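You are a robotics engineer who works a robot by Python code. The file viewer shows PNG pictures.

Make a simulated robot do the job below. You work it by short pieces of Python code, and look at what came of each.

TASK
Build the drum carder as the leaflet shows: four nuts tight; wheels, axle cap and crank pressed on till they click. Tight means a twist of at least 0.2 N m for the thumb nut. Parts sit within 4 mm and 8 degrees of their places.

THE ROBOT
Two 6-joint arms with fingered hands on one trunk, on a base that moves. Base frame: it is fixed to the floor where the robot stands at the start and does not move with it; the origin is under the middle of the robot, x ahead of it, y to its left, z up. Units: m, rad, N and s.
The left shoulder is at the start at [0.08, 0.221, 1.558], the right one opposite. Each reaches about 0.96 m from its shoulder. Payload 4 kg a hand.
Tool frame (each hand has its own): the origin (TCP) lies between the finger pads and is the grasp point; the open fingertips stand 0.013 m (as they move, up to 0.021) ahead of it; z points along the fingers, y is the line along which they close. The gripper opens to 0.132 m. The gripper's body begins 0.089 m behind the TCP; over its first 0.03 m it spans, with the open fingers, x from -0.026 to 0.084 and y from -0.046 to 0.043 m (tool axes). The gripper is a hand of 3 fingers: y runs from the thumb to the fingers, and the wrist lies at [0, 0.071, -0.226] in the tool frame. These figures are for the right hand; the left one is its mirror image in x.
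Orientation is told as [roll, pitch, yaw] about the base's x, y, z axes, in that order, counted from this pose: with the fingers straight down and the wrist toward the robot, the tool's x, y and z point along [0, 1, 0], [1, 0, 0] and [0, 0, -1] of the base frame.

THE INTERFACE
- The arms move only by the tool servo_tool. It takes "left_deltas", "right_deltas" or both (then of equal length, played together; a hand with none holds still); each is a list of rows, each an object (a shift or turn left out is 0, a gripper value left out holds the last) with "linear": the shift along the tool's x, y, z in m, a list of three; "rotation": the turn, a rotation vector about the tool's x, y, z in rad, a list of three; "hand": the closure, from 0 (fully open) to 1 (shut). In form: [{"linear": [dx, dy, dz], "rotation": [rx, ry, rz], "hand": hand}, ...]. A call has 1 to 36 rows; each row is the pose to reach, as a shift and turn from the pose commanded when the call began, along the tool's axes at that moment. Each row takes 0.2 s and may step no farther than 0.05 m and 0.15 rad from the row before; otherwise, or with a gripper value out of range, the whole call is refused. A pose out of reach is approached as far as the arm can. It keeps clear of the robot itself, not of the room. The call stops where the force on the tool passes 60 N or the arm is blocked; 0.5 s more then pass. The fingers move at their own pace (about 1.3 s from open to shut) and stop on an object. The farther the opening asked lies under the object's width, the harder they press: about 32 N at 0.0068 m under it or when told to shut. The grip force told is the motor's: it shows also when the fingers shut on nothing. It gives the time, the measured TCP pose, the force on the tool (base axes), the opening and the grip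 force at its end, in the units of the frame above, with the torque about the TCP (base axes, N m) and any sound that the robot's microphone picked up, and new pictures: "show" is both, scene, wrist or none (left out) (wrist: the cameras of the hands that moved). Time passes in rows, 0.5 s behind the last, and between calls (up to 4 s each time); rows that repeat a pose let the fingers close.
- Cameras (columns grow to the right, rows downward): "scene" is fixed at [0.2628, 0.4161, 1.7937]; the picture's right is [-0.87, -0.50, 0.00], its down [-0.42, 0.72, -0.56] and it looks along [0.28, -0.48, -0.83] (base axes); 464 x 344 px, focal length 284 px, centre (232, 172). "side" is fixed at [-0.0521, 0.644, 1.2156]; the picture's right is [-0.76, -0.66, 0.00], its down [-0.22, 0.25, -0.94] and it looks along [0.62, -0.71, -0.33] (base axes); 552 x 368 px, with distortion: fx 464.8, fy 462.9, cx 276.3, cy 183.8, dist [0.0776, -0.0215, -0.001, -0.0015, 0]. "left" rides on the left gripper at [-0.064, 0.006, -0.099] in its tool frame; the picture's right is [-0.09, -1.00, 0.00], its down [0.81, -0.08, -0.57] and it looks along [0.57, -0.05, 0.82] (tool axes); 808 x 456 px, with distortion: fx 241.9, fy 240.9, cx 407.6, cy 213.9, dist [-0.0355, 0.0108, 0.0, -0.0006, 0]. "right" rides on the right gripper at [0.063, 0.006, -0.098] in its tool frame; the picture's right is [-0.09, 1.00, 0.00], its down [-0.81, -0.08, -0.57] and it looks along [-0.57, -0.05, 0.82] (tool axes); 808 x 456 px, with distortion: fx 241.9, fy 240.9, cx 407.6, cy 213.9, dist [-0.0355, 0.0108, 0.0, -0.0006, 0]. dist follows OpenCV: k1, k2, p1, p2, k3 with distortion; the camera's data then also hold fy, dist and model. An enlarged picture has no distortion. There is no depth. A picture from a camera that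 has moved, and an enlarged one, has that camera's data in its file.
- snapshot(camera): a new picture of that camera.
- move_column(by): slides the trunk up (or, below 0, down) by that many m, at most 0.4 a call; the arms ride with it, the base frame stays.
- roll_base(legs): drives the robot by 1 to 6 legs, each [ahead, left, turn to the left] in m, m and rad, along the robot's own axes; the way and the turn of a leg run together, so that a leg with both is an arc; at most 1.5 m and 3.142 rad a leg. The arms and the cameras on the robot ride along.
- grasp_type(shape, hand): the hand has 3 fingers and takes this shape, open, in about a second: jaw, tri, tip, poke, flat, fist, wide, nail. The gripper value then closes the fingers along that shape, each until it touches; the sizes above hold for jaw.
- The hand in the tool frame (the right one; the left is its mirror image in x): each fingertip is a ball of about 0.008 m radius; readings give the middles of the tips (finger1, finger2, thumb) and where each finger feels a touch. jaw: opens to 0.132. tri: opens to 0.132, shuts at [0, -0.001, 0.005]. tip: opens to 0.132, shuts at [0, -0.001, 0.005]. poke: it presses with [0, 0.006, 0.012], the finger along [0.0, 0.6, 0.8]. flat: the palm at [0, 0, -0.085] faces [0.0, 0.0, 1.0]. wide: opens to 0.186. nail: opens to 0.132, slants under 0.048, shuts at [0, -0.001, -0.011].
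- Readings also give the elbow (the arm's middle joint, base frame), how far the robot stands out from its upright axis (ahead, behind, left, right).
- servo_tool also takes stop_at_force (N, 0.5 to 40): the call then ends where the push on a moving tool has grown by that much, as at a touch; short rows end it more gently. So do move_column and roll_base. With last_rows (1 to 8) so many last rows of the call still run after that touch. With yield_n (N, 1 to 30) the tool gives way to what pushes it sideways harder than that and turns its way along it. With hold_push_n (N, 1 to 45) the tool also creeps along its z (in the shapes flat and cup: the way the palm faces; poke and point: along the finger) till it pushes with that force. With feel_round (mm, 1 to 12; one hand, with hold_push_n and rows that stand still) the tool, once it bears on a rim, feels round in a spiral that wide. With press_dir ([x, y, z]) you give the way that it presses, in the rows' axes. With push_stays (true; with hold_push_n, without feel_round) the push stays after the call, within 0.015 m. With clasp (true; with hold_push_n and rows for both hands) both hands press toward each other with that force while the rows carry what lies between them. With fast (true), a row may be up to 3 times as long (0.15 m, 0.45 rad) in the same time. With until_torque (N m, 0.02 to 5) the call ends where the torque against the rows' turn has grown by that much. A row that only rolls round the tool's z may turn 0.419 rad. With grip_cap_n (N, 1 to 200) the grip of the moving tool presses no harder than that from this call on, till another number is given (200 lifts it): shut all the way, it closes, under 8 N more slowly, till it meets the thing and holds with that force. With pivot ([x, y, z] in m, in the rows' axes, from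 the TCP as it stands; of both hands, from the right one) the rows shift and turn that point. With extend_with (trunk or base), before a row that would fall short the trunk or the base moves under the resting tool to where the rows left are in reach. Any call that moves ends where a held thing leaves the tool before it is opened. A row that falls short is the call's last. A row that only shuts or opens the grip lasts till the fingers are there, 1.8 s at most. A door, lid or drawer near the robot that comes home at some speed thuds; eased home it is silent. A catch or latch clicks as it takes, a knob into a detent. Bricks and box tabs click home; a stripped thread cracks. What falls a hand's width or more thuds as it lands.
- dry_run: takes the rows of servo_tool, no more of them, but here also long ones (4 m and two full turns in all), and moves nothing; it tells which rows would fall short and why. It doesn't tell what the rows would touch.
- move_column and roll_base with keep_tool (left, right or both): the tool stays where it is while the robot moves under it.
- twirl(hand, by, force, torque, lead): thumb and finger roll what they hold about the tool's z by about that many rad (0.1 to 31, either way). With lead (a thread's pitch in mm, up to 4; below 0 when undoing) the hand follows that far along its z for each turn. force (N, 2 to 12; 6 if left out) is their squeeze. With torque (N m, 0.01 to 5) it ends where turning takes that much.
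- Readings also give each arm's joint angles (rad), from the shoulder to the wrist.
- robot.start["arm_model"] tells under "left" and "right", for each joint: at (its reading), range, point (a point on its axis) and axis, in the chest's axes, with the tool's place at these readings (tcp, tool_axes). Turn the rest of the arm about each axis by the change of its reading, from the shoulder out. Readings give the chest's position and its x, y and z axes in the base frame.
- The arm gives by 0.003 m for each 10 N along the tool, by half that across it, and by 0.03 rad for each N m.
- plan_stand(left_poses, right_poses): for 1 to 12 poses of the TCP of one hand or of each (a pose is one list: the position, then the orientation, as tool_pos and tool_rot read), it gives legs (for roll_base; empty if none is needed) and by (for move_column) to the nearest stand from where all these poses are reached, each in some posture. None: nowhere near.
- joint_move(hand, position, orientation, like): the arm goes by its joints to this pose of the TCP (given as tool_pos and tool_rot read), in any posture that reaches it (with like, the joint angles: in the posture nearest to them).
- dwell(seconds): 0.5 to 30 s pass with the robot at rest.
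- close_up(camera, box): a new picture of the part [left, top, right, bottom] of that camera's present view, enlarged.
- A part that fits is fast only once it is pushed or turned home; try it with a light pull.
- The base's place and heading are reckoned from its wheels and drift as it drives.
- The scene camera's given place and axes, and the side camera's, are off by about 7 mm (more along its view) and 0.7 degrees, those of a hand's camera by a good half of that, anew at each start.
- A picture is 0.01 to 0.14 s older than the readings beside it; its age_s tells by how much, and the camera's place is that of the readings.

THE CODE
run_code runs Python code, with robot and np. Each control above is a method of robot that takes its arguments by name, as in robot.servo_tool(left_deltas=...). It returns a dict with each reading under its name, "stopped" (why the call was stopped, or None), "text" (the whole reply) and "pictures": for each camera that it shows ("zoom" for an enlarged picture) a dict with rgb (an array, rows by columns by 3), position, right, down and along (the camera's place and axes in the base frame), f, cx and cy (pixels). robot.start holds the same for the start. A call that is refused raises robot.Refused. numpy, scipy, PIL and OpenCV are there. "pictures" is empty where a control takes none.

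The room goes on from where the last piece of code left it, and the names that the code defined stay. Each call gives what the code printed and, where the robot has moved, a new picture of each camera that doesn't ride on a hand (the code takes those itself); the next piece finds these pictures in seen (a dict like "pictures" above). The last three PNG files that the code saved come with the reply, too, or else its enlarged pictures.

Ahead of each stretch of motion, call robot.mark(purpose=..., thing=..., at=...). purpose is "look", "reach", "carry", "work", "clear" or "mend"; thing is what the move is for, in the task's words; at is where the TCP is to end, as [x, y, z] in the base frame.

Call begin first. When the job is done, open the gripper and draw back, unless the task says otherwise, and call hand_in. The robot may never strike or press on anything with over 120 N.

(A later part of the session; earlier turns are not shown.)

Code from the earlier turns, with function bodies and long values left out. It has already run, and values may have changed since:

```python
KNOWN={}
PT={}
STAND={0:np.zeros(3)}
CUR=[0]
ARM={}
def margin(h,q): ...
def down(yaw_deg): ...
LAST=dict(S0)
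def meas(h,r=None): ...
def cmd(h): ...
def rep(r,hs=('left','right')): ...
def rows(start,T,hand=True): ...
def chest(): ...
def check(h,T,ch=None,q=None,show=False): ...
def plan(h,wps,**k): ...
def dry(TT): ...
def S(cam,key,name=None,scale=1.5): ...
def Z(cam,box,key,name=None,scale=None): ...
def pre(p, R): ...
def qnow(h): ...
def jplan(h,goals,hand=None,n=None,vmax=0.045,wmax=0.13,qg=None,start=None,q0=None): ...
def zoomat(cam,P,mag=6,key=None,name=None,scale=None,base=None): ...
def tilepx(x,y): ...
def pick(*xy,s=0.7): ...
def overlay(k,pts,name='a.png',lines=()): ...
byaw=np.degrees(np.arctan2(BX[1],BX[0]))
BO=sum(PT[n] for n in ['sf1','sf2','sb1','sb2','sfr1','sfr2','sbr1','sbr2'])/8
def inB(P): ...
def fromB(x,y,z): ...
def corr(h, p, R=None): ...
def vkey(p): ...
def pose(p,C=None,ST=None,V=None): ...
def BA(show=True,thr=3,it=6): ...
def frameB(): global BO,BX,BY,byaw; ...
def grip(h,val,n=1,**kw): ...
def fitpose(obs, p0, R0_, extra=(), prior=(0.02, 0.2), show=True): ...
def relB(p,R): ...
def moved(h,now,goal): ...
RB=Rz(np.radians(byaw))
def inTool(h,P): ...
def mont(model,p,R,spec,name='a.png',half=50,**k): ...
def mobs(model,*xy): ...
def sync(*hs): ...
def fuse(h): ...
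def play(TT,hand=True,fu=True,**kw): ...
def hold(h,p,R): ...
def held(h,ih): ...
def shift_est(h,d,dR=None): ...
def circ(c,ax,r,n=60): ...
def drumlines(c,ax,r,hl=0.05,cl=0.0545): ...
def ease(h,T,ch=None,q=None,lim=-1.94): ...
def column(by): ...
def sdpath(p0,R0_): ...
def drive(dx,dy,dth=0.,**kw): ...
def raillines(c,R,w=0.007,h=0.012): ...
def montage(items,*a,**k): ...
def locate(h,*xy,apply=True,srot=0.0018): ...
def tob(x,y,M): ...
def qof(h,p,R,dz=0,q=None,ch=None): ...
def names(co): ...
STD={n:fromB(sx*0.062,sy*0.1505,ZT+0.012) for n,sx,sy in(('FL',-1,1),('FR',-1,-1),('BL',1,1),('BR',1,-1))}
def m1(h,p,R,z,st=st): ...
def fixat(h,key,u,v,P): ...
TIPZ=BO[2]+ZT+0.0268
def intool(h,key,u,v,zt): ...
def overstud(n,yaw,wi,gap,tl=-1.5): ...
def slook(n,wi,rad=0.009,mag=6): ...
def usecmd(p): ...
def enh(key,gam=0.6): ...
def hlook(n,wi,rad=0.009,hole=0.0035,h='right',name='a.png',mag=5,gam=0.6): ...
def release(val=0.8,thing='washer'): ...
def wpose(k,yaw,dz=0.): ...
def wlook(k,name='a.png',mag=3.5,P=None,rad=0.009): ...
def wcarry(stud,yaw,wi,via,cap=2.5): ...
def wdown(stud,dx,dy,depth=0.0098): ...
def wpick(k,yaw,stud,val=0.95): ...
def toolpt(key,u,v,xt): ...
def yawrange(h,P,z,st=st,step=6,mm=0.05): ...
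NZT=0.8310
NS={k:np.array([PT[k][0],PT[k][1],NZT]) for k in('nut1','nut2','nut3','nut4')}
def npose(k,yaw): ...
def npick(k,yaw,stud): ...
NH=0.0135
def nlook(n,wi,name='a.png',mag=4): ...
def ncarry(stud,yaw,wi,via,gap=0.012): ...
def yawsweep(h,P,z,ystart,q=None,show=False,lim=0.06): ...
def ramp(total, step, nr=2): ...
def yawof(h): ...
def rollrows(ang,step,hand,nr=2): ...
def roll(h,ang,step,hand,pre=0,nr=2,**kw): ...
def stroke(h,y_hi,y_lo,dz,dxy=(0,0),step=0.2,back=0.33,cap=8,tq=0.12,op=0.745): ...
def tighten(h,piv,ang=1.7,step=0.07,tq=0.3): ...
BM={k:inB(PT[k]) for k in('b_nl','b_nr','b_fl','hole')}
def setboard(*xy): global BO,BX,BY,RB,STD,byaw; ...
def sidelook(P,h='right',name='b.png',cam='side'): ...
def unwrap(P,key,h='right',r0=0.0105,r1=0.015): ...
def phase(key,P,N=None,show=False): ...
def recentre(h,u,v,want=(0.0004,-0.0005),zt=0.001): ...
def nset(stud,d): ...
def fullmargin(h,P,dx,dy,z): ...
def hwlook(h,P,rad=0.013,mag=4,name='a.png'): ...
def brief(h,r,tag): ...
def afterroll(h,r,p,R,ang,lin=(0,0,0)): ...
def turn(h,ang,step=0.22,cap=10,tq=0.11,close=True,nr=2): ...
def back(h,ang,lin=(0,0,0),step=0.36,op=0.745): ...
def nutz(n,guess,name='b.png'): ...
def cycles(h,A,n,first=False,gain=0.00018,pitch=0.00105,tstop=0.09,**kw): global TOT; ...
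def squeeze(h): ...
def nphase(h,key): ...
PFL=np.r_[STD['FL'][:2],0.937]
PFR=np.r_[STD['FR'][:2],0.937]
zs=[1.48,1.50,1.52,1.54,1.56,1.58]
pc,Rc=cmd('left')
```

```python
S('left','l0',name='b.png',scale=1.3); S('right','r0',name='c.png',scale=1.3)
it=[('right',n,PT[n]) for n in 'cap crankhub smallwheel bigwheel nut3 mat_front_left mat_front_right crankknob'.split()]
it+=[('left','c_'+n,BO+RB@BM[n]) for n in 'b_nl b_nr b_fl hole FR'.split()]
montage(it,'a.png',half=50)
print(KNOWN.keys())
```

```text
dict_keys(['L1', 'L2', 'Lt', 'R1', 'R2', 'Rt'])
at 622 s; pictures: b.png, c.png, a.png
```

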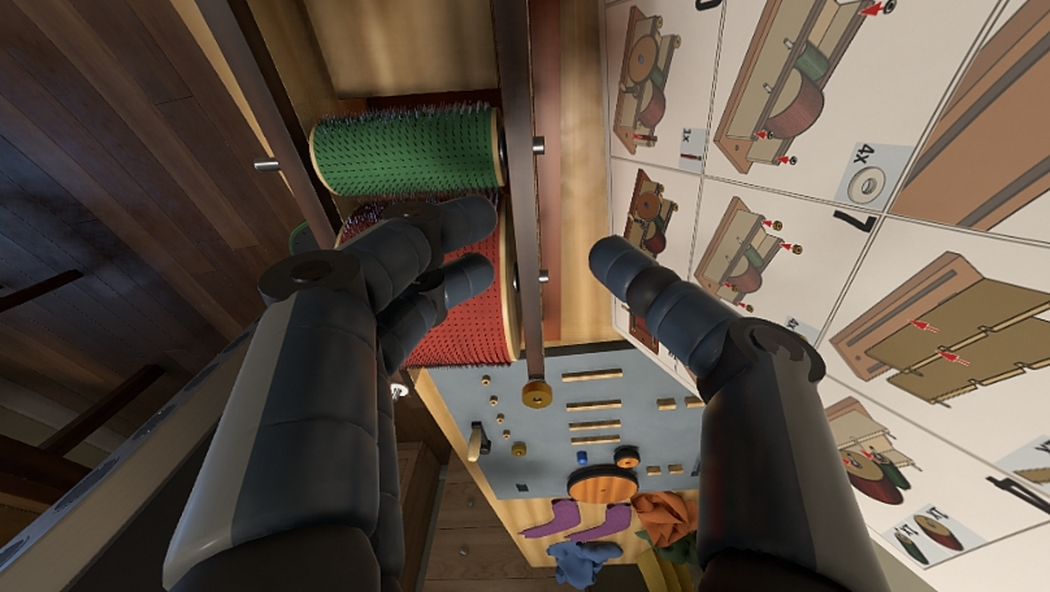

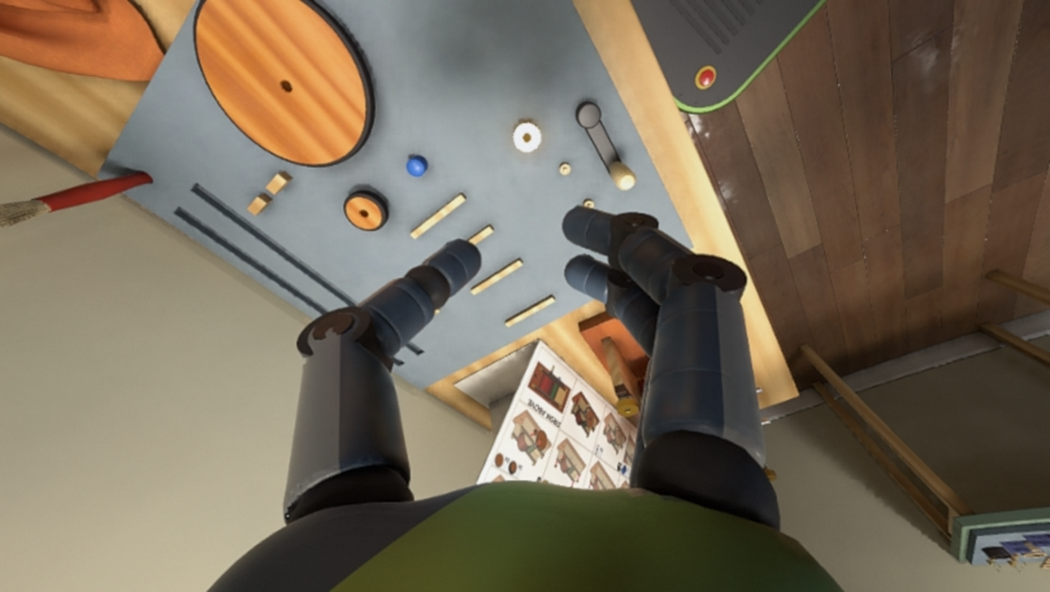

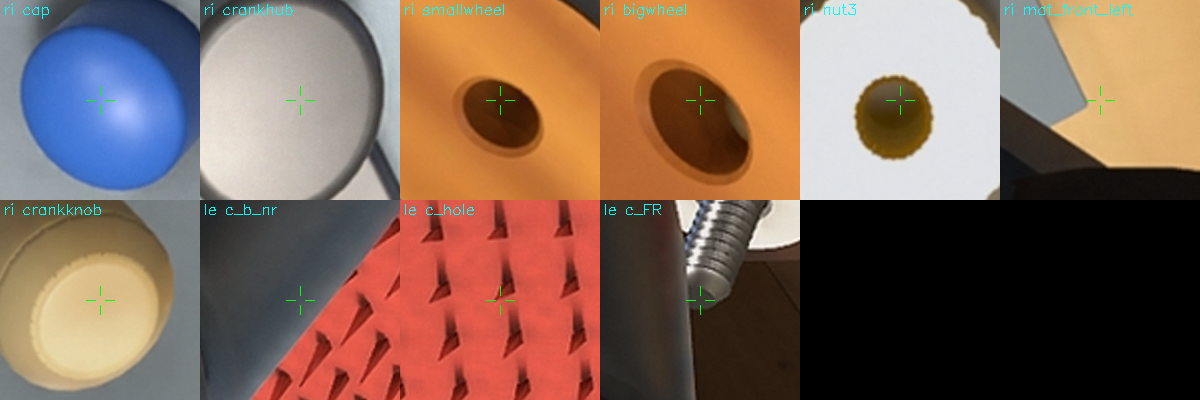

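```python
pick((103,109),(498,117),(694,122),(894,117),(1087,104),s=1.5); pick((282,106),(98,315),s=3)
def frameB(): pass
it=[('left',n,PT[n]) for n in 'cap smallwheel bigwheel nut3 crankhub mat_front_right'.split()]
it+=[(c,n,PT[n]) for c in('side','scene') for n in 'cap smallwheel bigwheel nut3 crankhub mat_front_right'.split()]
montage(it,'a.png',half=40)
```

```text
at 622 s; pictures: a.png
```

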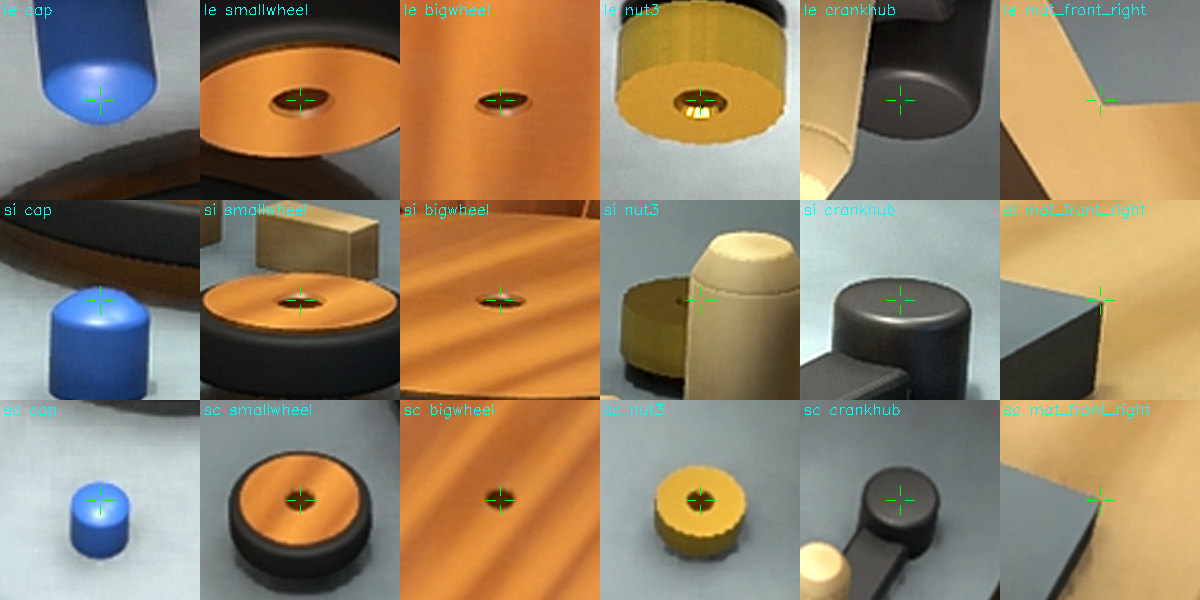

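```python
pick((302,102),(503,103),(700,103),(1103,105),s=1.5)
BA(); print(CUR,BO,byaw)
for n in 'cap smallwheel bigwheel nut3 crankhub crankknob'.split(): print(n,PT[n])
sync(); print(cmd('left'),cmd('right'))
print([fullmargin('left',PFL,0,0,z) for z in (1.51,1.52,1.523,1.53,1.535,1.54)])
print([fullmargin('right',PFR,0,0,z) for z in (1.55,1.56,1.565,1.57,1.575,1.58)])
print(yawsweep('left',PFL,1.523,170,lim=0.0),yawsweep('left',PFL,1.523,170,lim=0.03)); print(ARM['left']['lo'],ARM['left']['hi'])
```

```text
scene [-0.4  -0.5   0.34] [-1.9  1.6 -0.7]
side [-0.03 -0.24 -0.27] [ 3.9 -1.5  2.4]
left [-0.22 -0.36 -0.19] [-3.6  1.5  8.4]
right [-0.18  0.52 -0.28] [  1.6   2.8 -12.2]
stand 1 [ 0.0026 -0.0031  0.002 ]
stand 2 [ 0.0025 -0.0028  0.0017]
stand 3 [ 0.0022 -0.0029 -0.0003]
 view ('right', 2, np.float64(0.7813), np.float64(-0.2612), np.float64(0.9987)) [-0.02 -0.03 -0.02] [-0.  -0.1  0.1]
 view ('right', 3, np.float64(0.5195), np.float64(-0.3368), np.float64(1.1363)) [-0.01  0.07  0.04] [ 0.  -0.  -0.1]
 view ('left', 3, np.float64(0.6434), np.float64(0.2571), np.float64(1.0937)) [ 0.03  0.03 -0.01] [ 0.1 -0.1 -0. ]
rms 0.53
[3] [0.5644 0.1673 0.8243] -3.7760845836453334
cap [ 0.6585 -0.3339  0.8348]
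smallwheel [ 0.7354 -0.3319  0.84  ]
bigwheel [ 0.6951 -0.4461  0.84  ]
nut3 [ 0.5527 -0.2937  0.8309]
crankhub [ 0.4951 -0.2768  0.834 ]
crankknob [ 0.4958 -0.2193  0.8727]
(array([0.6362, 0.1915, 0.9954]), array([[-0.2142, -0.9768, -0.0051],
       [-0.9768,  0.2142,  0.0001],
       [ 0.001 ,  0.005 , -1.    ]])) (array([ 0.5555, -0.2875,  1.0403]), array([[-0.4994, -0.8664, -0.001 ],
       [-0.8664,  0.4994, -0.0017],
       [ 0.002 ,  0.    , -1.    ]]))
['-0.04/0.56', ' 0.02/0.47', ' 0.04/0.43', ' 0.11/0.31', '   --   ', '   --   ']
['-0.02/0.65', ' 0.04/0.57', ' 0.07/0.52', ' 0.10/0.46', ' 0.15/0.39', ' 0.25/0.21']
((-136, 5), (210, 5), 346) ((-134, 5), (210, 5), 344)
[-1.8675 -1.1519  0.0349 -2.8623 -2.0071 -3.002 ] [1.8675 2.1642 2.5656 2.8623 2.0071 3.002 ]
at 622 s; pictures: none, as the robot has not moved
```

```python
R=down(204); NFL=np.r_[STD['FL'][:2],0.9375]
p=NFL-R@np.array([0,-0.0005,0.0012])
robot.mark(purpose='reach',thing='thumb nut',at=[float(x) for x in p])
T=plan('left',[(p+[0.008,-0.008,0.05],R,0.73),(p+[0,0,0.021],R,0.73,0.1)],v=0.22,w=0.7); check('left',T)
r=play({'left':T})
hwlook('left',NFL); nutz('FL',0.9375)
```

```text
check left 9 rows; margin(row,joint) (np.float64(0.155), 6, 5) max dq 0.09 ik err 0.0 q end [ 0.33  0.27  1.45  0.2  -1.05  2.83]
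t 624.5 stopped: None | chest z 1.5223
  left [0.5123 0.3188 0.9606] rpy [   0.17    0.06 -156.21] F [-0.3, -0.9, -0.6] T [0.0, -0.03, -0.04] w 0.0341 gf 0.0 q [ 0.33  0.26  1.46  0.21 -1.06  2.83]
  > left joints allow a turn about the tool's z of: [2.094, 0.0]
pred px [516.9 324. ]
side pred [542.8 372.5] px/mm [0.9 7.6]
at 625 s; pictures: scene, side, a.png, b.png
```

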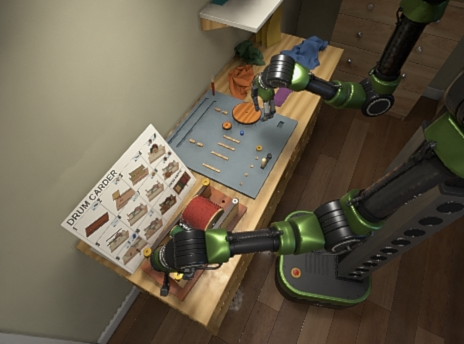

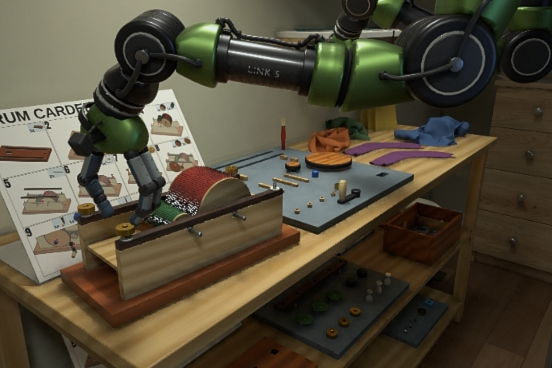

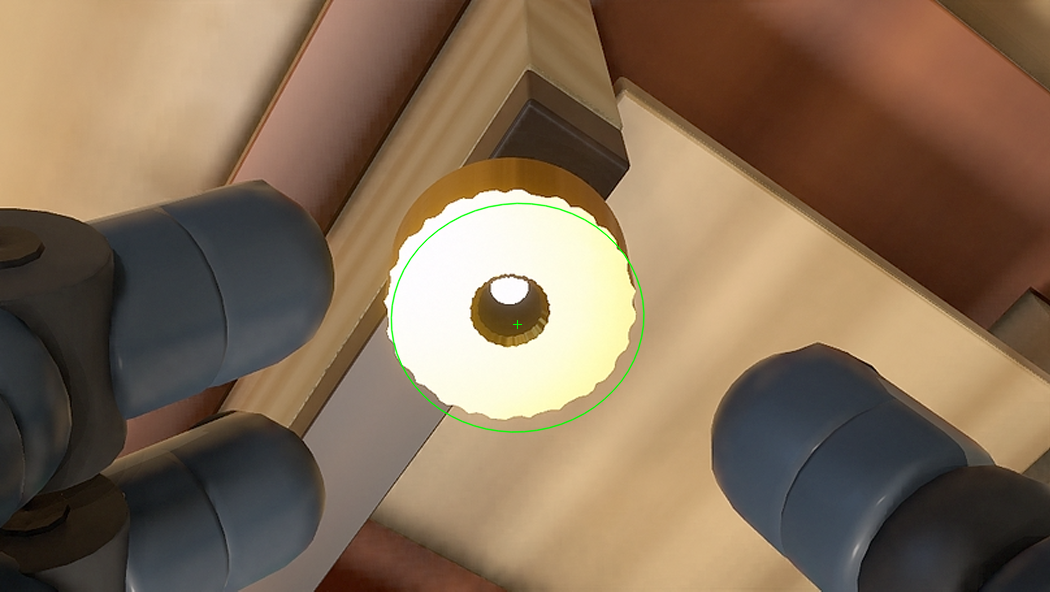

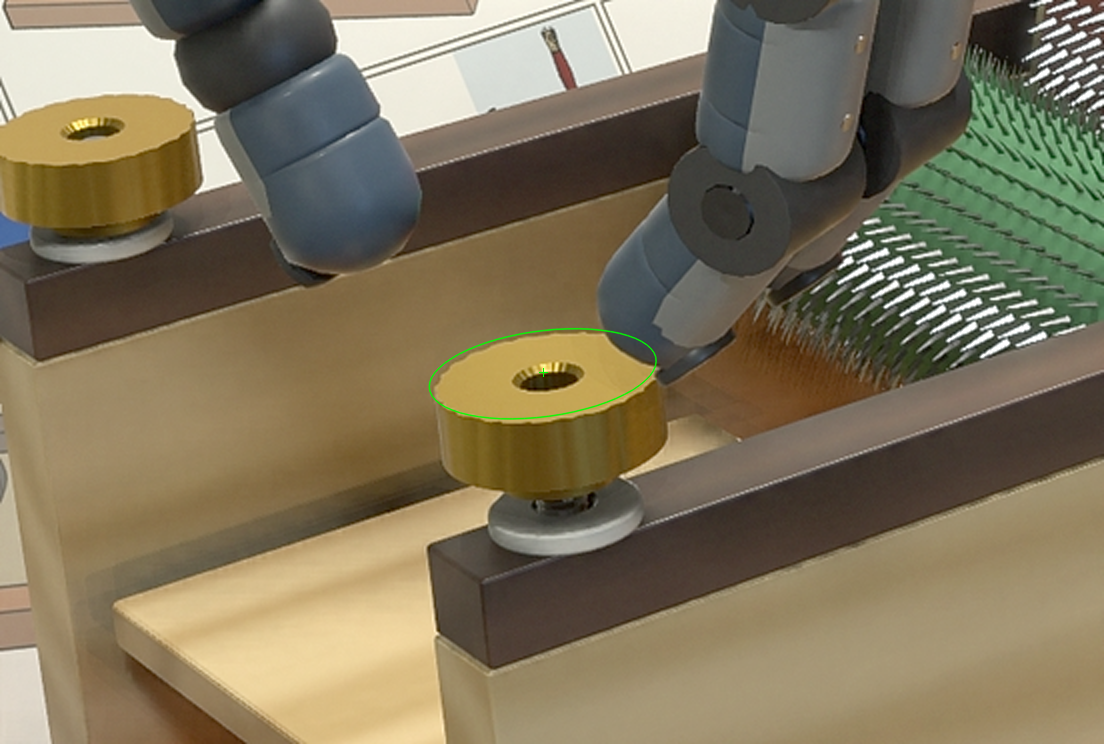

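```python
fixat('left','hw',512,318,NFL-[0,0,0.0003])
p=NFL-[0,0,0.0004]-R@np.array([0,-0.0003,0.0012])
r=play({'left':plan('left',[(p,R,0.745)],v=0.05,sm=0.3)},fu=False,stop_at_force=4)
if not r['stopped']:
    robot.mark(purpose='work',thing='thumb nut',at=[float(x) for x in p])
    TOT=0
    r,a=turn('left',5.75,cap=12,tq=0.1); TOT+=a
    print(LAST['left_joint angles'],LAST['chest position'],meas('left')[0],yawof('left'))
    pc,Rc=cmd('left'); hwlook('left',pc+Rc@np.array([0,-0.0005,0.0012])); nutz('FL',0.9362)
```

```text
shift est mm [ 0.7 -0.2  0. ]
t 626.1 stopped: None | chest z 1.5223
  left [0.5112 0.321  0.9372] rpy [   0.17    0.06 -156.21] F [0.1, -0.4, -0.3] T [-0.02, 0.01, 0.0] w 0.0334 gf 0.0 q [ 0.34  0.26  1.4   0.22 -1.    2.8 ]
  > left joints allow a turn about the tool's z of: [5.934, 0.0]
turn 5.75 t 633.4 F [0.8, 1.8, -0.1] Tz 0.03 gf 11.8 tips y [ 15.   16.2 -18.3] err [ 0.  -0.  -0.4] 
[0.255, 0.264, 0.0, 1.398, -0.255, -1.0, -2.745] [0.083, -0.244, 1.5231] [0.5121 0.3214 0.9379] -125.45073220022286
pred px [517.6 294.8]
side pred [543.8 370.5] px/mm [0.9 7.6]
at 633 s; pictures: scene, side, a.png, b.png
```

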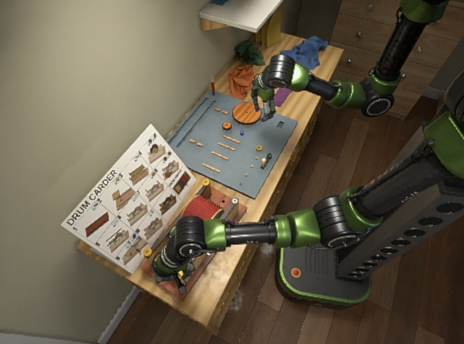

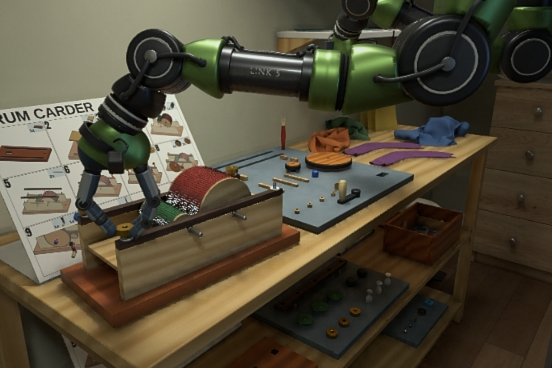

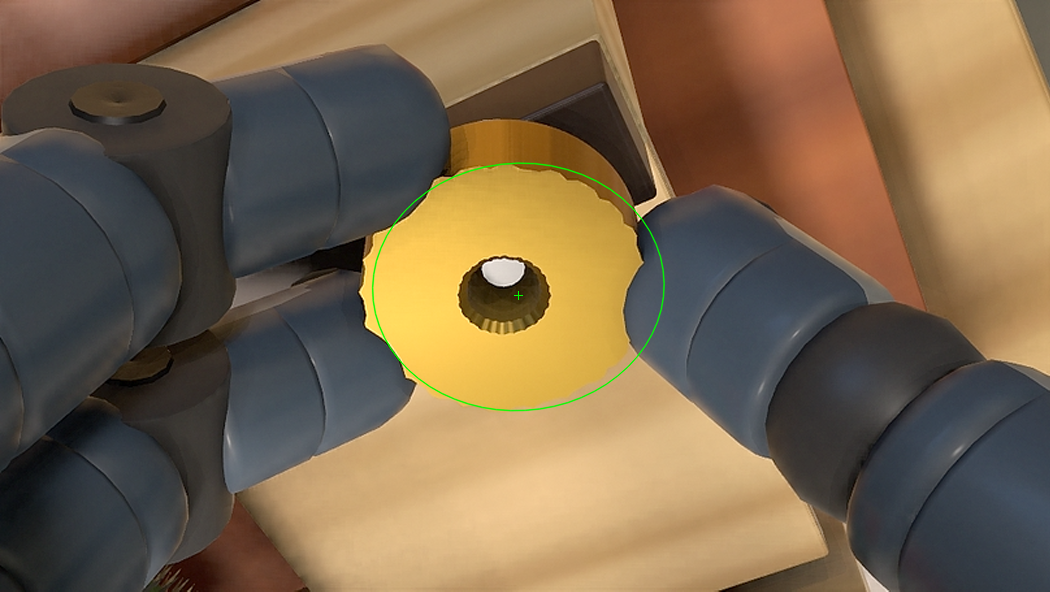

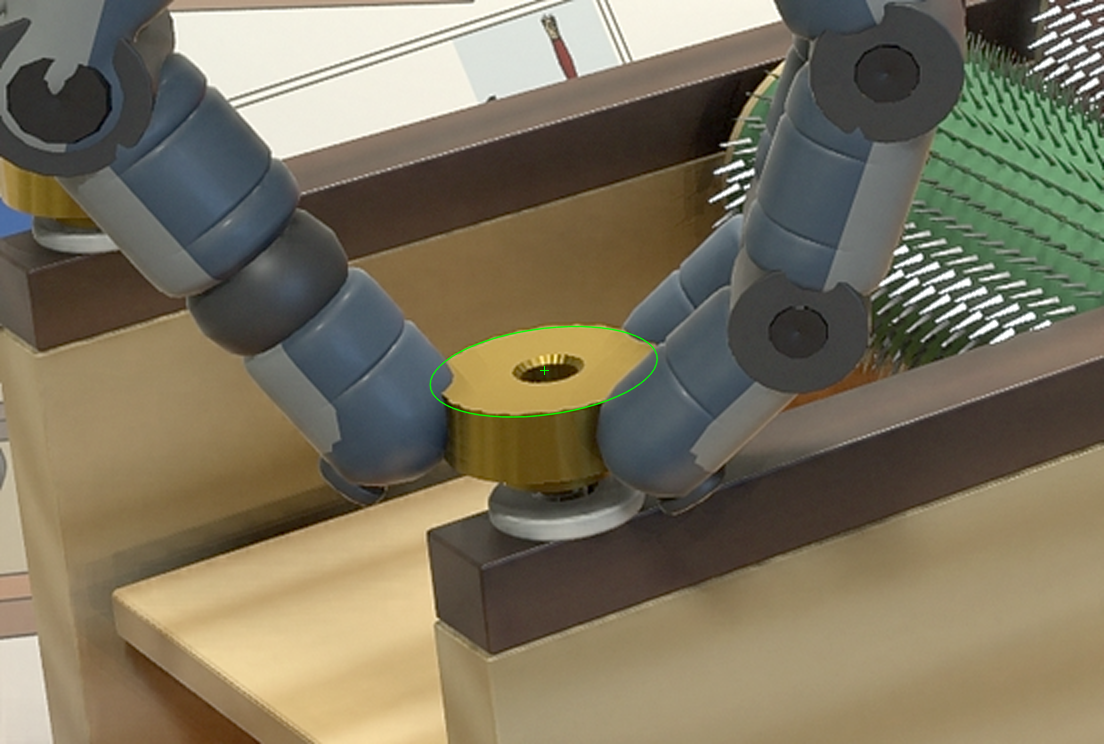

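```python
r=cycles('left',5.75,3,pitch=0.001,tq=0.1,cap=12)
pc,Rc=cmd('left'); print(pc,yawof('left')); hwlook('left',pc+Rc@np.array([0,-0.0005,0.0012])); nutz('FL',0.9335)
```

```text
back -5.75 t 638.6 F [1.4, 0.4, 0.6] Tz -0.02 gf 0.0 tips y [ 25.7  25.  -26.3] err [-1.1 -0.   0.3] 
turn 5.75 t 646.0 F [1.5, 1.6, 0.3] Tz 0.02 gf 12.0 tips y [ 15.5  16.1 -17.7] err [ 1.3 -0.3 -1.1] 
back -5.75 t 651.2 F [0.7, 0.5, 0.6] Tz 0.01 gf 0.1 tips y [ 24.8  25.1 -25.7] err [-0.2  0.1  0.1] 
turn 5.75 t 658.4 F [-0.4, -0.5, 0.7] Tz 0.04 gf 12.4 tips y [ 14.   13.6 -18.4] err [-0.9  0.2 -0.8] 
back -5.75 t 663.6 F [0.2, 0.4, 0.7] Tz 0.0 gf 0.0 tips y [ 23.7  25.  -26. ] err [0.7 1.  0.4] 
turn 5.75 t 671.5 F [0.0, 1.1, -0.2] Tz 0.05 gf 12.5 tips y [ 15.   16.1 -17.8] err [-0.5 -0.3 -0.7] 
total 23.0
[0.5121 0.3214 0.9356] -125.45073220022286
pred px [507.2 304.8]
side pred [546.1 372.8] px/mm [0.9 7.7]
at 671 s; pictures: scene, side, a.png, b.png
```

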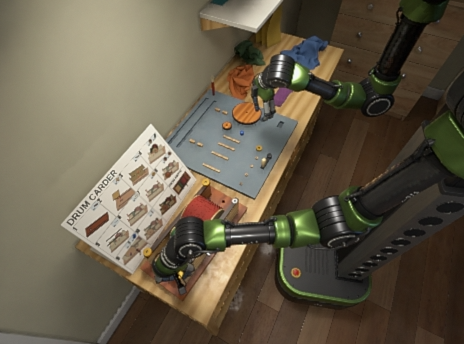

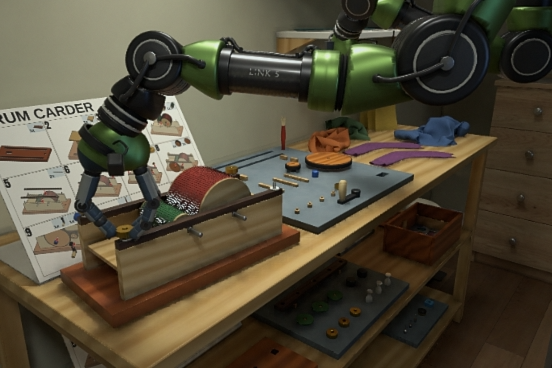

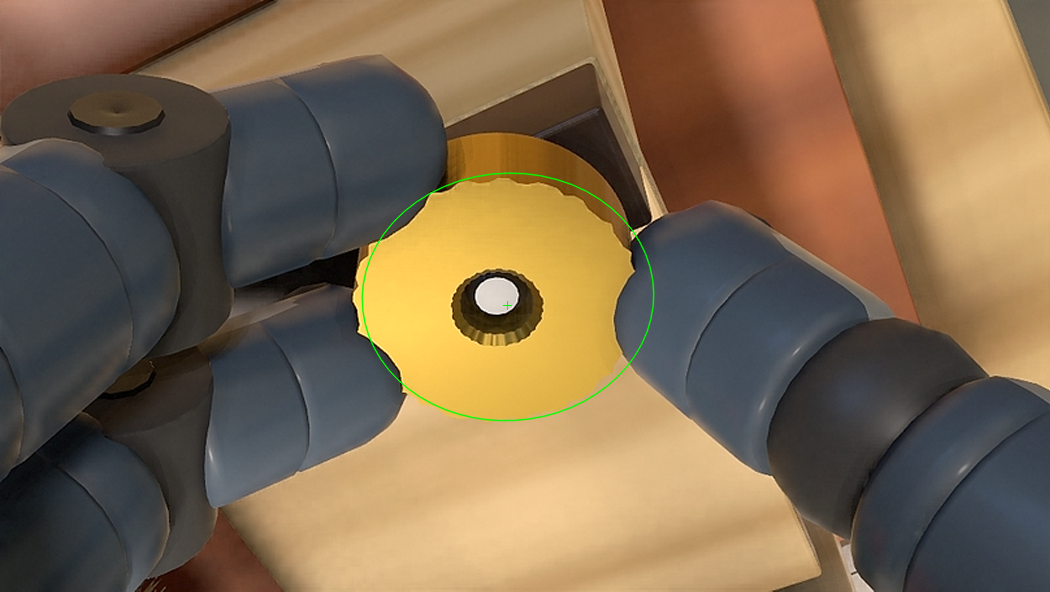

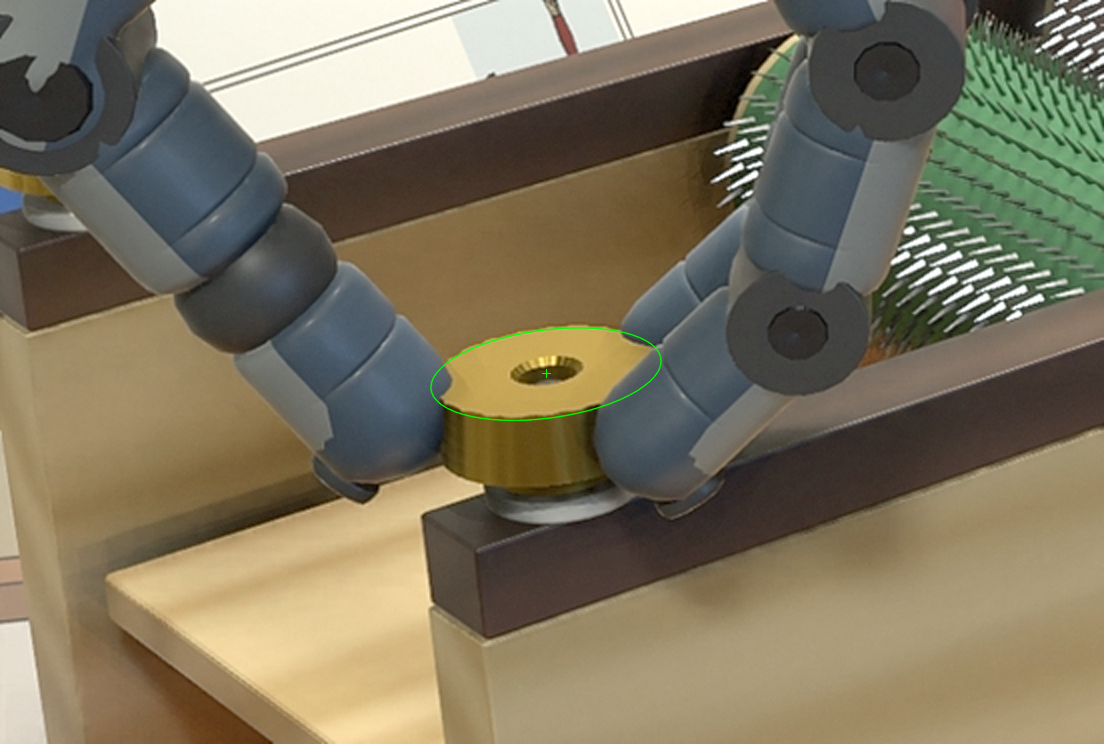

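```python
r=cycles('left',5.75,2,pitch=0.001,tq=0.1,cap=12)
pc,Rc=cmd('left'); print(pc,yawof('left')); hwlook('left',pc+Rc@np.array([0,-0.0005,0.0012])); nutz('FL',0.9323)
```

```text
back -5.75 t 676.7 F [0.1, -0.6, -0.9] Tz 0.0 gf 0.0 tips y [ 25.1  24.9 -26.3] err [-0.2 -0.2  0.8] 
turn 2.55 t 681.2 F [0.2, -2.1, 1.0] Tz 0.04 gf 11.9 tips y [ 15.4  17.1 -16.9] err [-0.3 -2.2  0.3] stopped in row 15 (left hand): the torque grew by the amount asked; the commanded pose is now the measured one
total 25.55
[0.5121 0.3214 0.9346] 58.02620306471012
pred px [569.5 269.1]
side pred [547.2 370.5] px/mm [0.9 7.7]
at 681 s; pictures: scene, side, a.png, b.png
```

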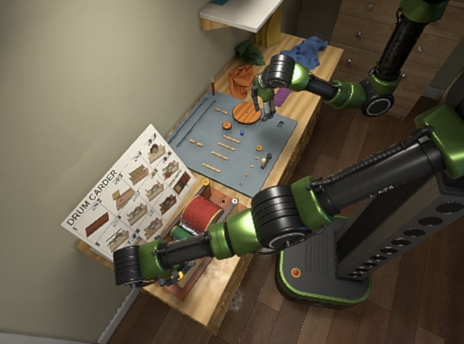

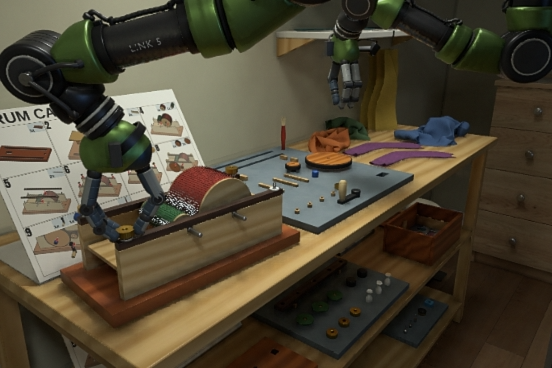

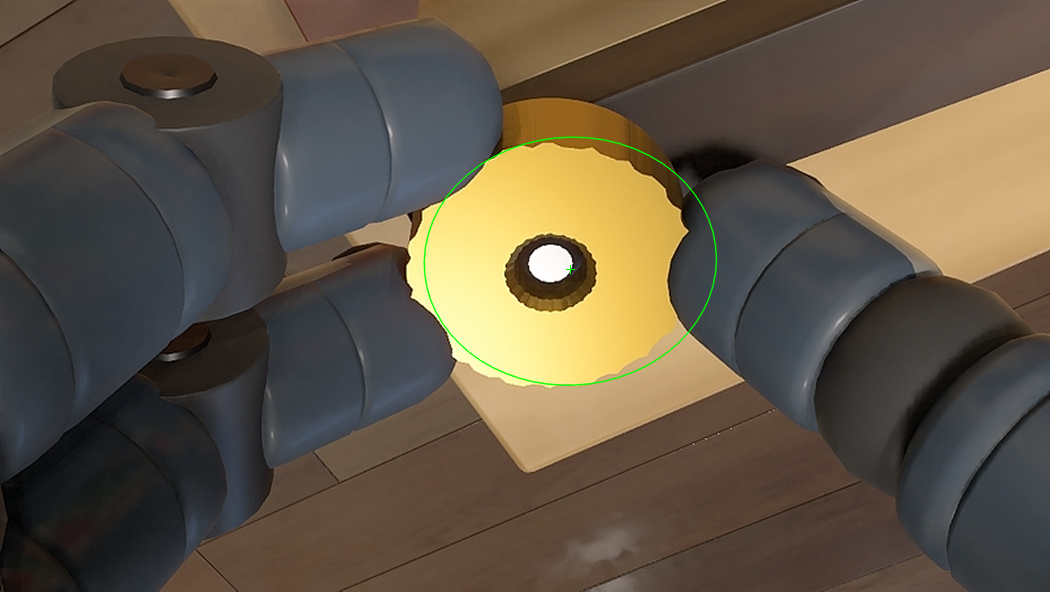

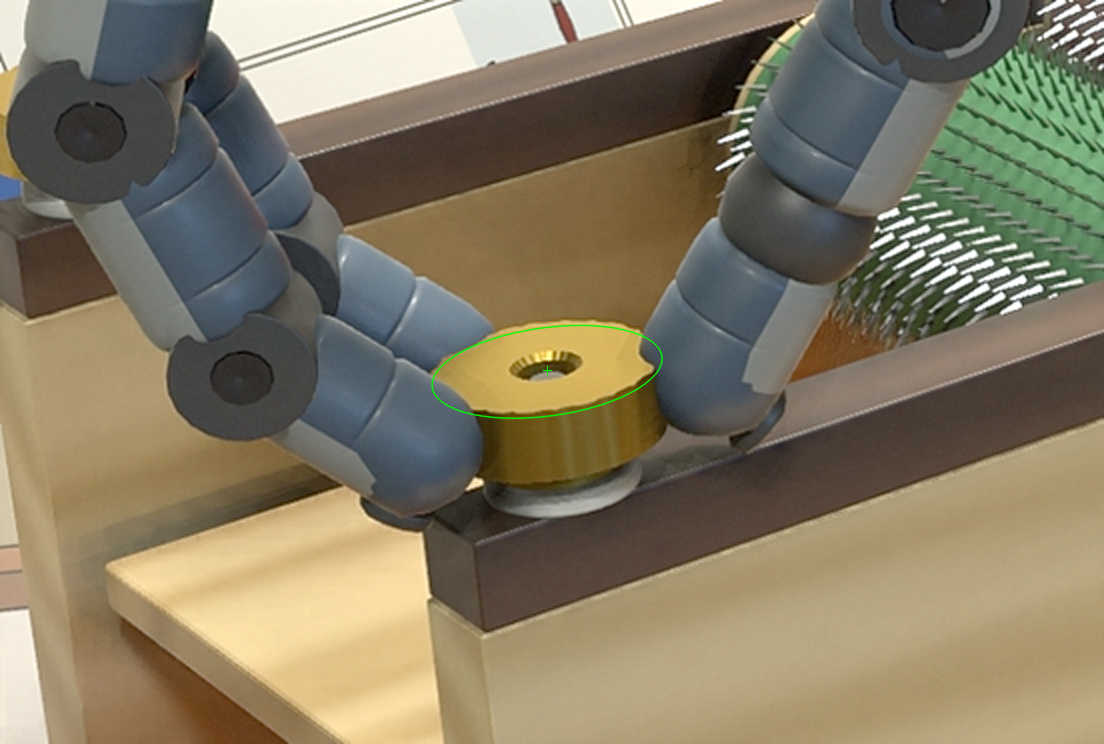

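```python
ph0=nphase('left','w0')
r,a=turn('left',3.15,step=0.18,cap=12,tq=0.1,close=False); TOT+=a
nphase('left','w1')
pc,Rc=cmd('left'); print(pc,yawof('left'),TOT); hwlook('left',pc+Rc@np.array([0,-0.0005,0.0012])); nutz('FL',0.9323)
```

```text
phase (24, np.float64(-3.77), np.float64(0.12), array([0.5, 3.4]))
turn 0.15 t 682.4 F [-2.0, -1.7, 1.1] Tz 0.0 gf 12.2 tips y [ 15.5  17.1 -16.9] err [-0.5 -2.   0.1] stopped in row 4 (left hand): the torque grew by the amount asked; the commanded pose is now the measured one
   phase (24, np.float64(0.04), np.float64(0.07), array([0.4, 1.9]))
[0.5121 0.3214 0.9346] 49.429251794964856 25.697768483448986
pred px [522.4 295.6]
side pred [547.2 370.5] px/mm [0.9 7.7]
at 682 s; pictures: scene, side, a.png, b.png
```

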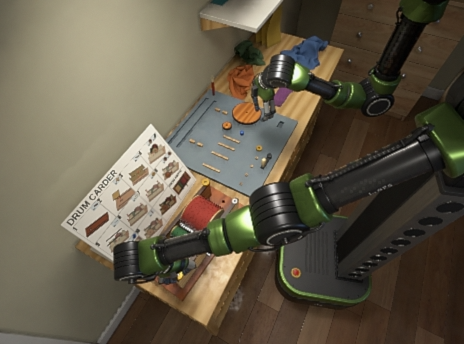

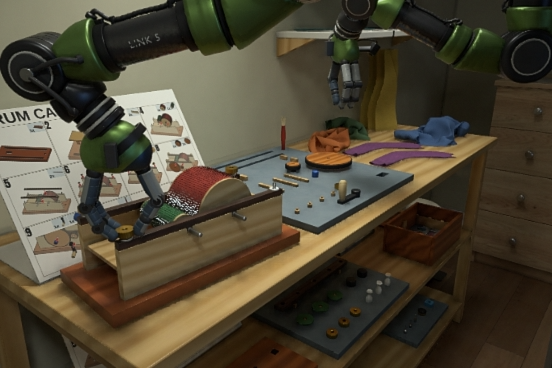

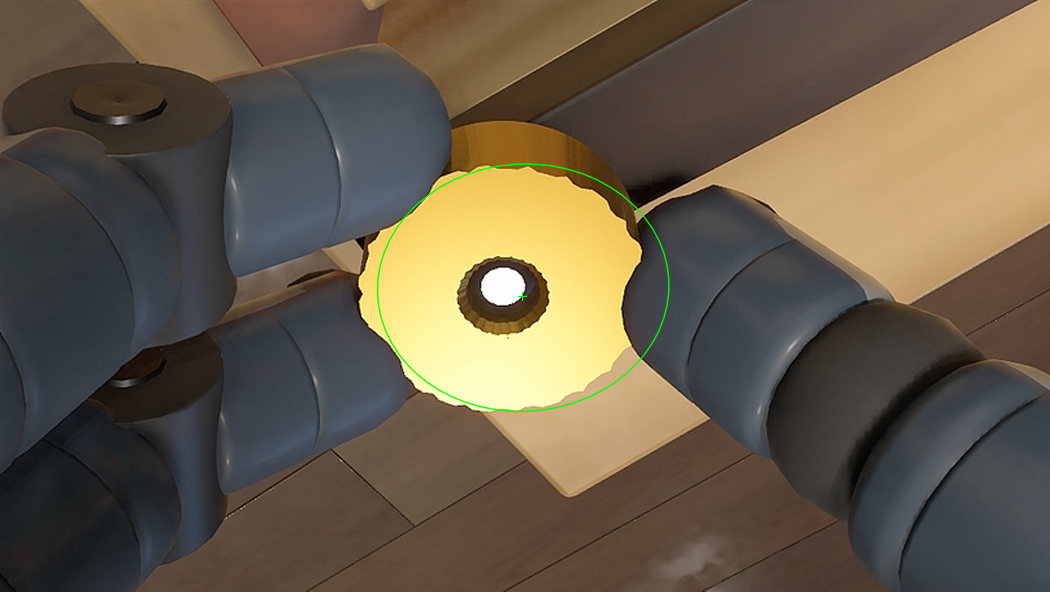

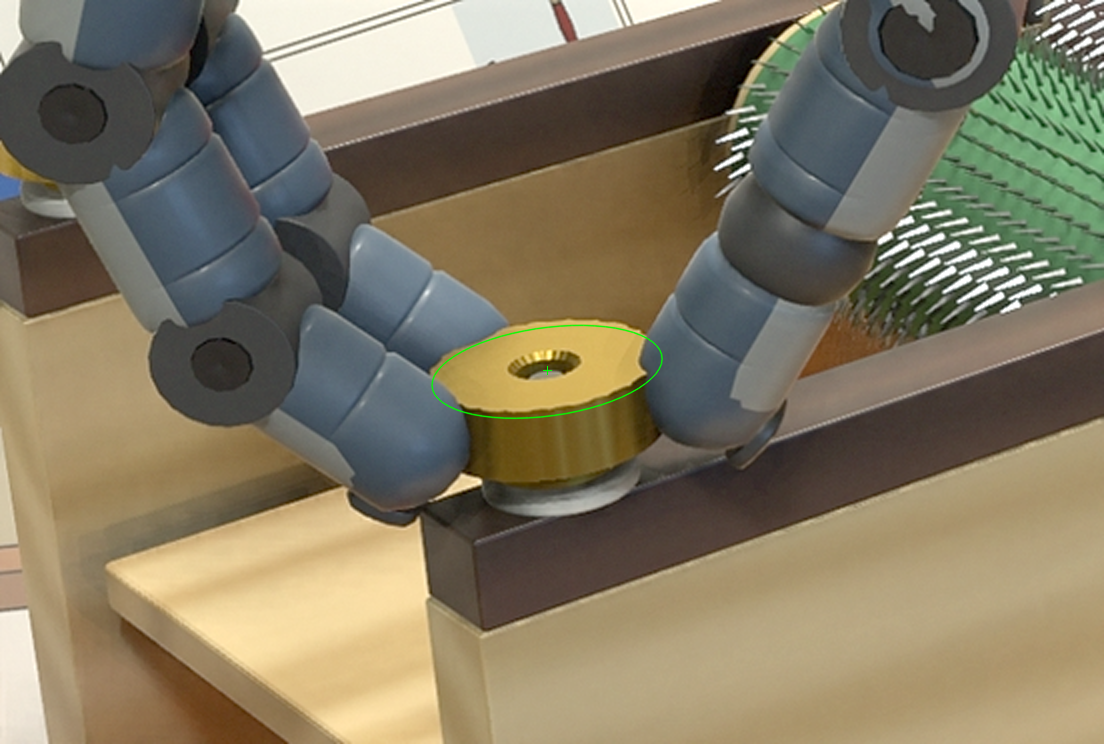

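```python
def tighten(h,steps,goal=0.25):
    TZ=[]
    for i,s in enumerate(steps):
        r,a=turn(h,s,step=0.08,cap=200,tq=None,close=False,nr=0); TZ.append(LAST[h+'_torque'][2])
        nphase(h,'t%d'%i)
        if r['stopped'] or np.linalg.norm(LAST[h+'_force'][:2])>5 or (len(TZ)>1 and min(TZ[-2:])>=goal): break
    print(TZ,'yaw',yawof(h))
    pc,Rc=cmd(h); hwlook(h,pc+Rc@np.array([0,-0.0005,0.0012]))
squeeze('left'); nphase('left','t_')
tighten('left',[0.24,0.16,0.16,0.16]); nutz('FL',0.9323)
```

```text
squeeze t 683.0 F [-1.6, -2.4, 0.4] Tz 0.02 gf 32.0 tips y [ 16.   17.1 -15.8] err [-0.4 -2.4 -0.2] 
   phase (24, np.float64(-0.71), np.float64(0.08), array([0.2, 2.4]))
turn 0.24 t 684.1 F [-2.1, -2.1, 1.0] Tz 0.18 gf 31.9 tips y [ 16.   17.1 -15.8] err [-0.5 -2.2 -0.1] 
   phase (24, np.float64(5.94), np.float64(0.13), array([0.9, 1.7]))
turn 0.16 t 685.3 F [-1.8, -2.1, 0.3] Tz 0.28 gf 32.0 tips y [ 16.   16.  -15.8] err [-0.3 -2.  -0.1] 
   phase (24, np.float64(-1.84), np.float64(0.12), array([1.1, 1.5]))
turn 0.16 t 686.2 F [-1.2, -1.0, 0.8] Tz 0.29 gf 31.7 tips y [ 16.   16.6 -15.8] err [-0.4 -1.8 -0. ] 
   phase (24, np.float64(5.22), np.float64(0.11), array([1.4, 1.3]))
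[0.18, 0.28, 0.29] yaw 17.343615267638768
pred px [522.4 295.7]
side pred [547.2 370.5] px/mm [0.9 7.7]
at 686 s; pictures: scene, side, a.png, b.png
```

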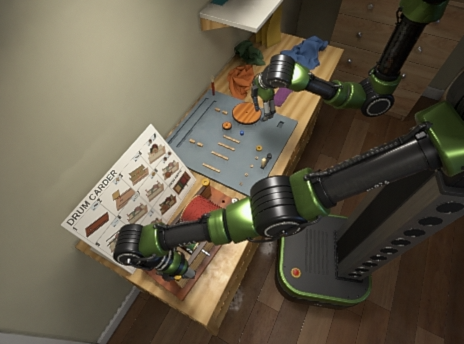

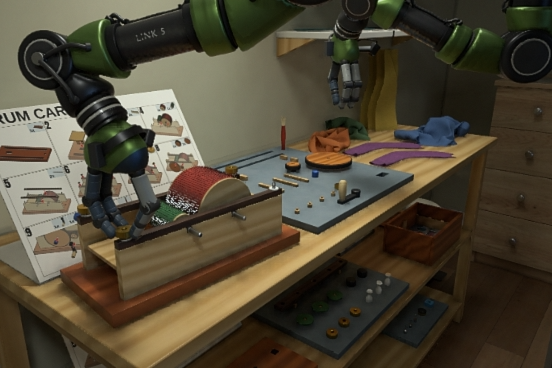

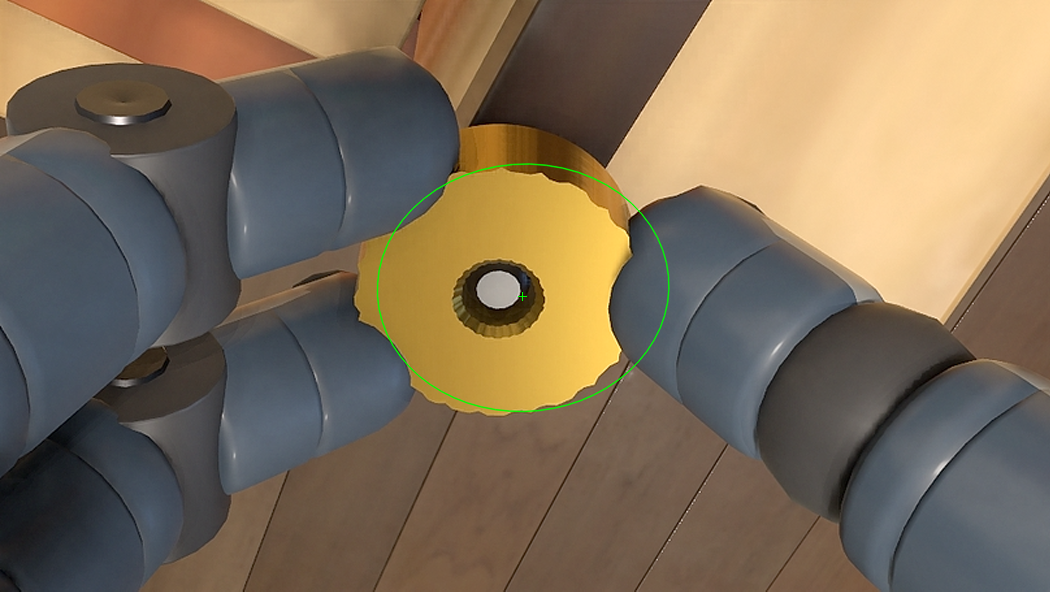

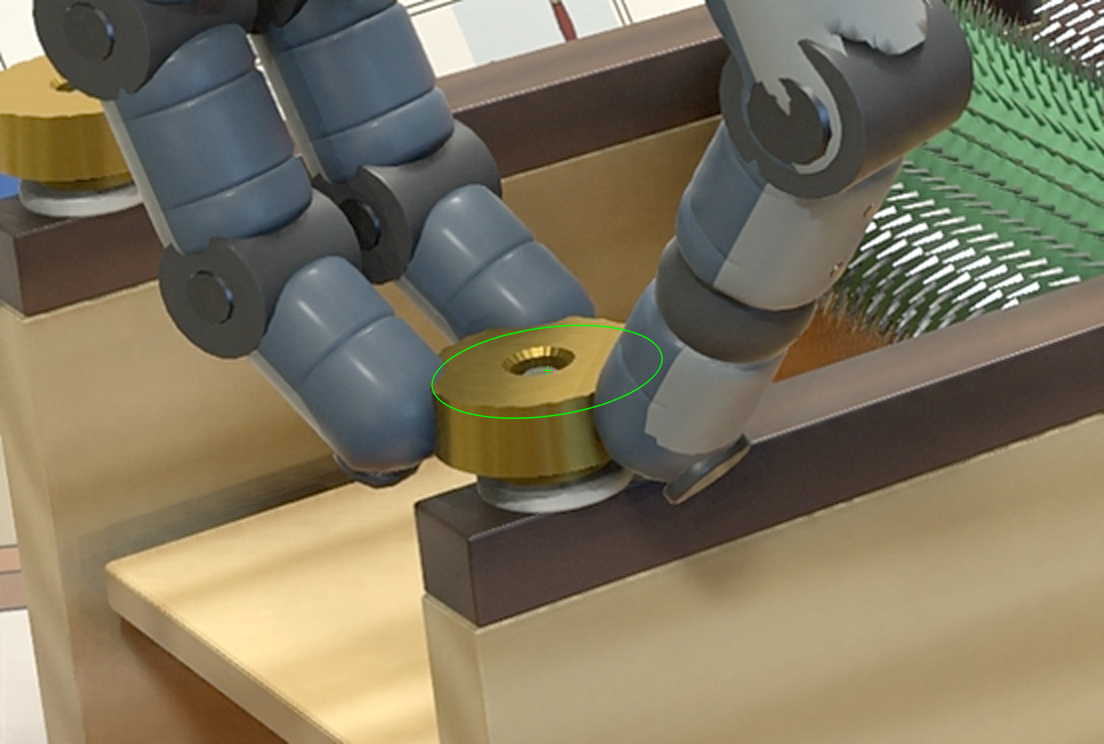

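```python
print(NS,NZT,NH,TIPZ)
for yaw in(120,135,150):
    p,R=npose('nut3',yaw)
    for dz in(0,0.042):
        q,e=qof('right',p,R,dz=dz); print(yaw,dz,q.round(2),round(e,4),margin('right',q).min().round(2))
print(yawsweep('right',PFR,1.565,150,lim=0.03),yawsweep('right',PFR+[0,0,0.025],1.565,150,lim=0.03))
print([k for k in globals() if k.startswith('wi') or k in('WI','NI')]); print(globals().get('wi'))
```

```text
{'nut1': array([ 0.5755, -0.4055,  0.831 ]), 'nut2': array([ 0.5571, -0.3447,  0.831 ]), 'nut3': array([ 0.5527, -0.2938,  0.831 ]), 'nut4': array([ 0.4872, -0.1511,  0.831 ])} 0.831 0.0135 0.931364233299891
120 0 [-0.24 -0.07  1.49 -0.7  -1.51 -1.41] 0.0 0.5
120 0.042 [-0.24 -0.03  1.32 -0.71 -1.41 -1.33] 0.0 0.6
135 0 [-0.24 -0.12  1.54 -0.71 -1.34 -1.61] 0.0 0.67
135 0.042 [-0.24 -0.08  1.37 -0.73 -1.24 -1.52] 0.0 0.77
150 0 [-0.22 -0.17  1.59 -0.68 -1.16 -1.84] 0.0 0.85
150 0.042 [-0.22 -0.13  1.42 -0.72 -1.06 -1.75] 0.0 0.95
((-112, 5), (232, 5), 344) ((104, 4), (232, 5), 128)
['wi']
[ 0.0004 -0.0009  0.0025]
at 686 s; pictures: none, as the robot has not moved
```

```python
pc,Rc=cmd('left')
robot.mark(purpose='clear',thing='thumb nut',at=[float(x) for x in pc+[0,0,0.042]])
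r=grip('left',0.73)
if np.linalg.norm(LAST['left_force'])<3:
    r=column(1.565-LAST['chest position'][2])
    p,R=npose('nut3',135)
    robot.mark(purpose='reach',thing='thumb nut',at=[float(x) for x in p])
    T=plan('right',[(p+[0,0,0.05],R,0.73),(p+[0,0,0.022],R,0.73,0.1)],v=0.22); check('right',T)
    r=play({'right':T})
    hwlook('right',NS['nut3'])
```

```text
t 687.9 stopped: None | chest z 1.5235
  left [0.5113 0.3194 0.9345] rpy [-0.92 -0.06 17.34] F [0.1, -0.4, 0.7] T [0.02, 0.0, 0.0] w 0.0356 gf 0.0 q [ 0.26  0.78  0.54 -0.21 -1.98 -0.35]
  > left_mean force: [-0.75, -0.06, -0.39]
  > right_mean force: [-0.07, 0.07, 0.14]
  > left joints allow a turn about the tool's z of: [2.618, -3.316]
  tips [[-0.0124, 0.025, 0.0047], [0.0122, 0.0258, 0.0048], [0.0, -0.0273, 0.0044]]
t 689.2 stopped: None | chest z 1.564
  left [0.5121 0.319  0.975 ] rpy [-0.92  0.06 17.34] F [0.3, 0.1, -0.2] T [-0.02, 0.01, 0.0] w 0.0356 gf 0.0 q [ 0.26  0.78  0.55 -0.21 -1.99 -0.35]
  right [ 0.556  -0.2878  1.0804] rpy [  0.11   0.   150.04] F [0.2, -0.7, 0.5] T [-0.04, 0.01, 0.02] w 0.0354 gf 0.2 q [-0.23 -0.13  2.17 -0.62 -1.67 -2.21]
 check right 9 rows; margin(row,joint) (np.float64(0.401), 1, 4) max dq 0.12 ik err 0.0 q end [-0.24 -0.11  1.47 -0.72 -1.3  -1.57]
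t 691.4 stopped: None | chest z 1.5641
  right [ 0.5504 -0.2944  0.8557] rpy [  0.11   0.17 135.2 ] F [0.7, 0.3, 0.8] T [-0.03, 0.01, 0.0] w 0.0354 gf 0.1 q [-0.24 -0.12  1.49 -0.72 -1.3  -1.58]
  > right joints allow a turn about the tool's z of: [1.571, -1.047]
pred px [504.4 303.8]
at 691 s; pictures: scene, side, a.png
```

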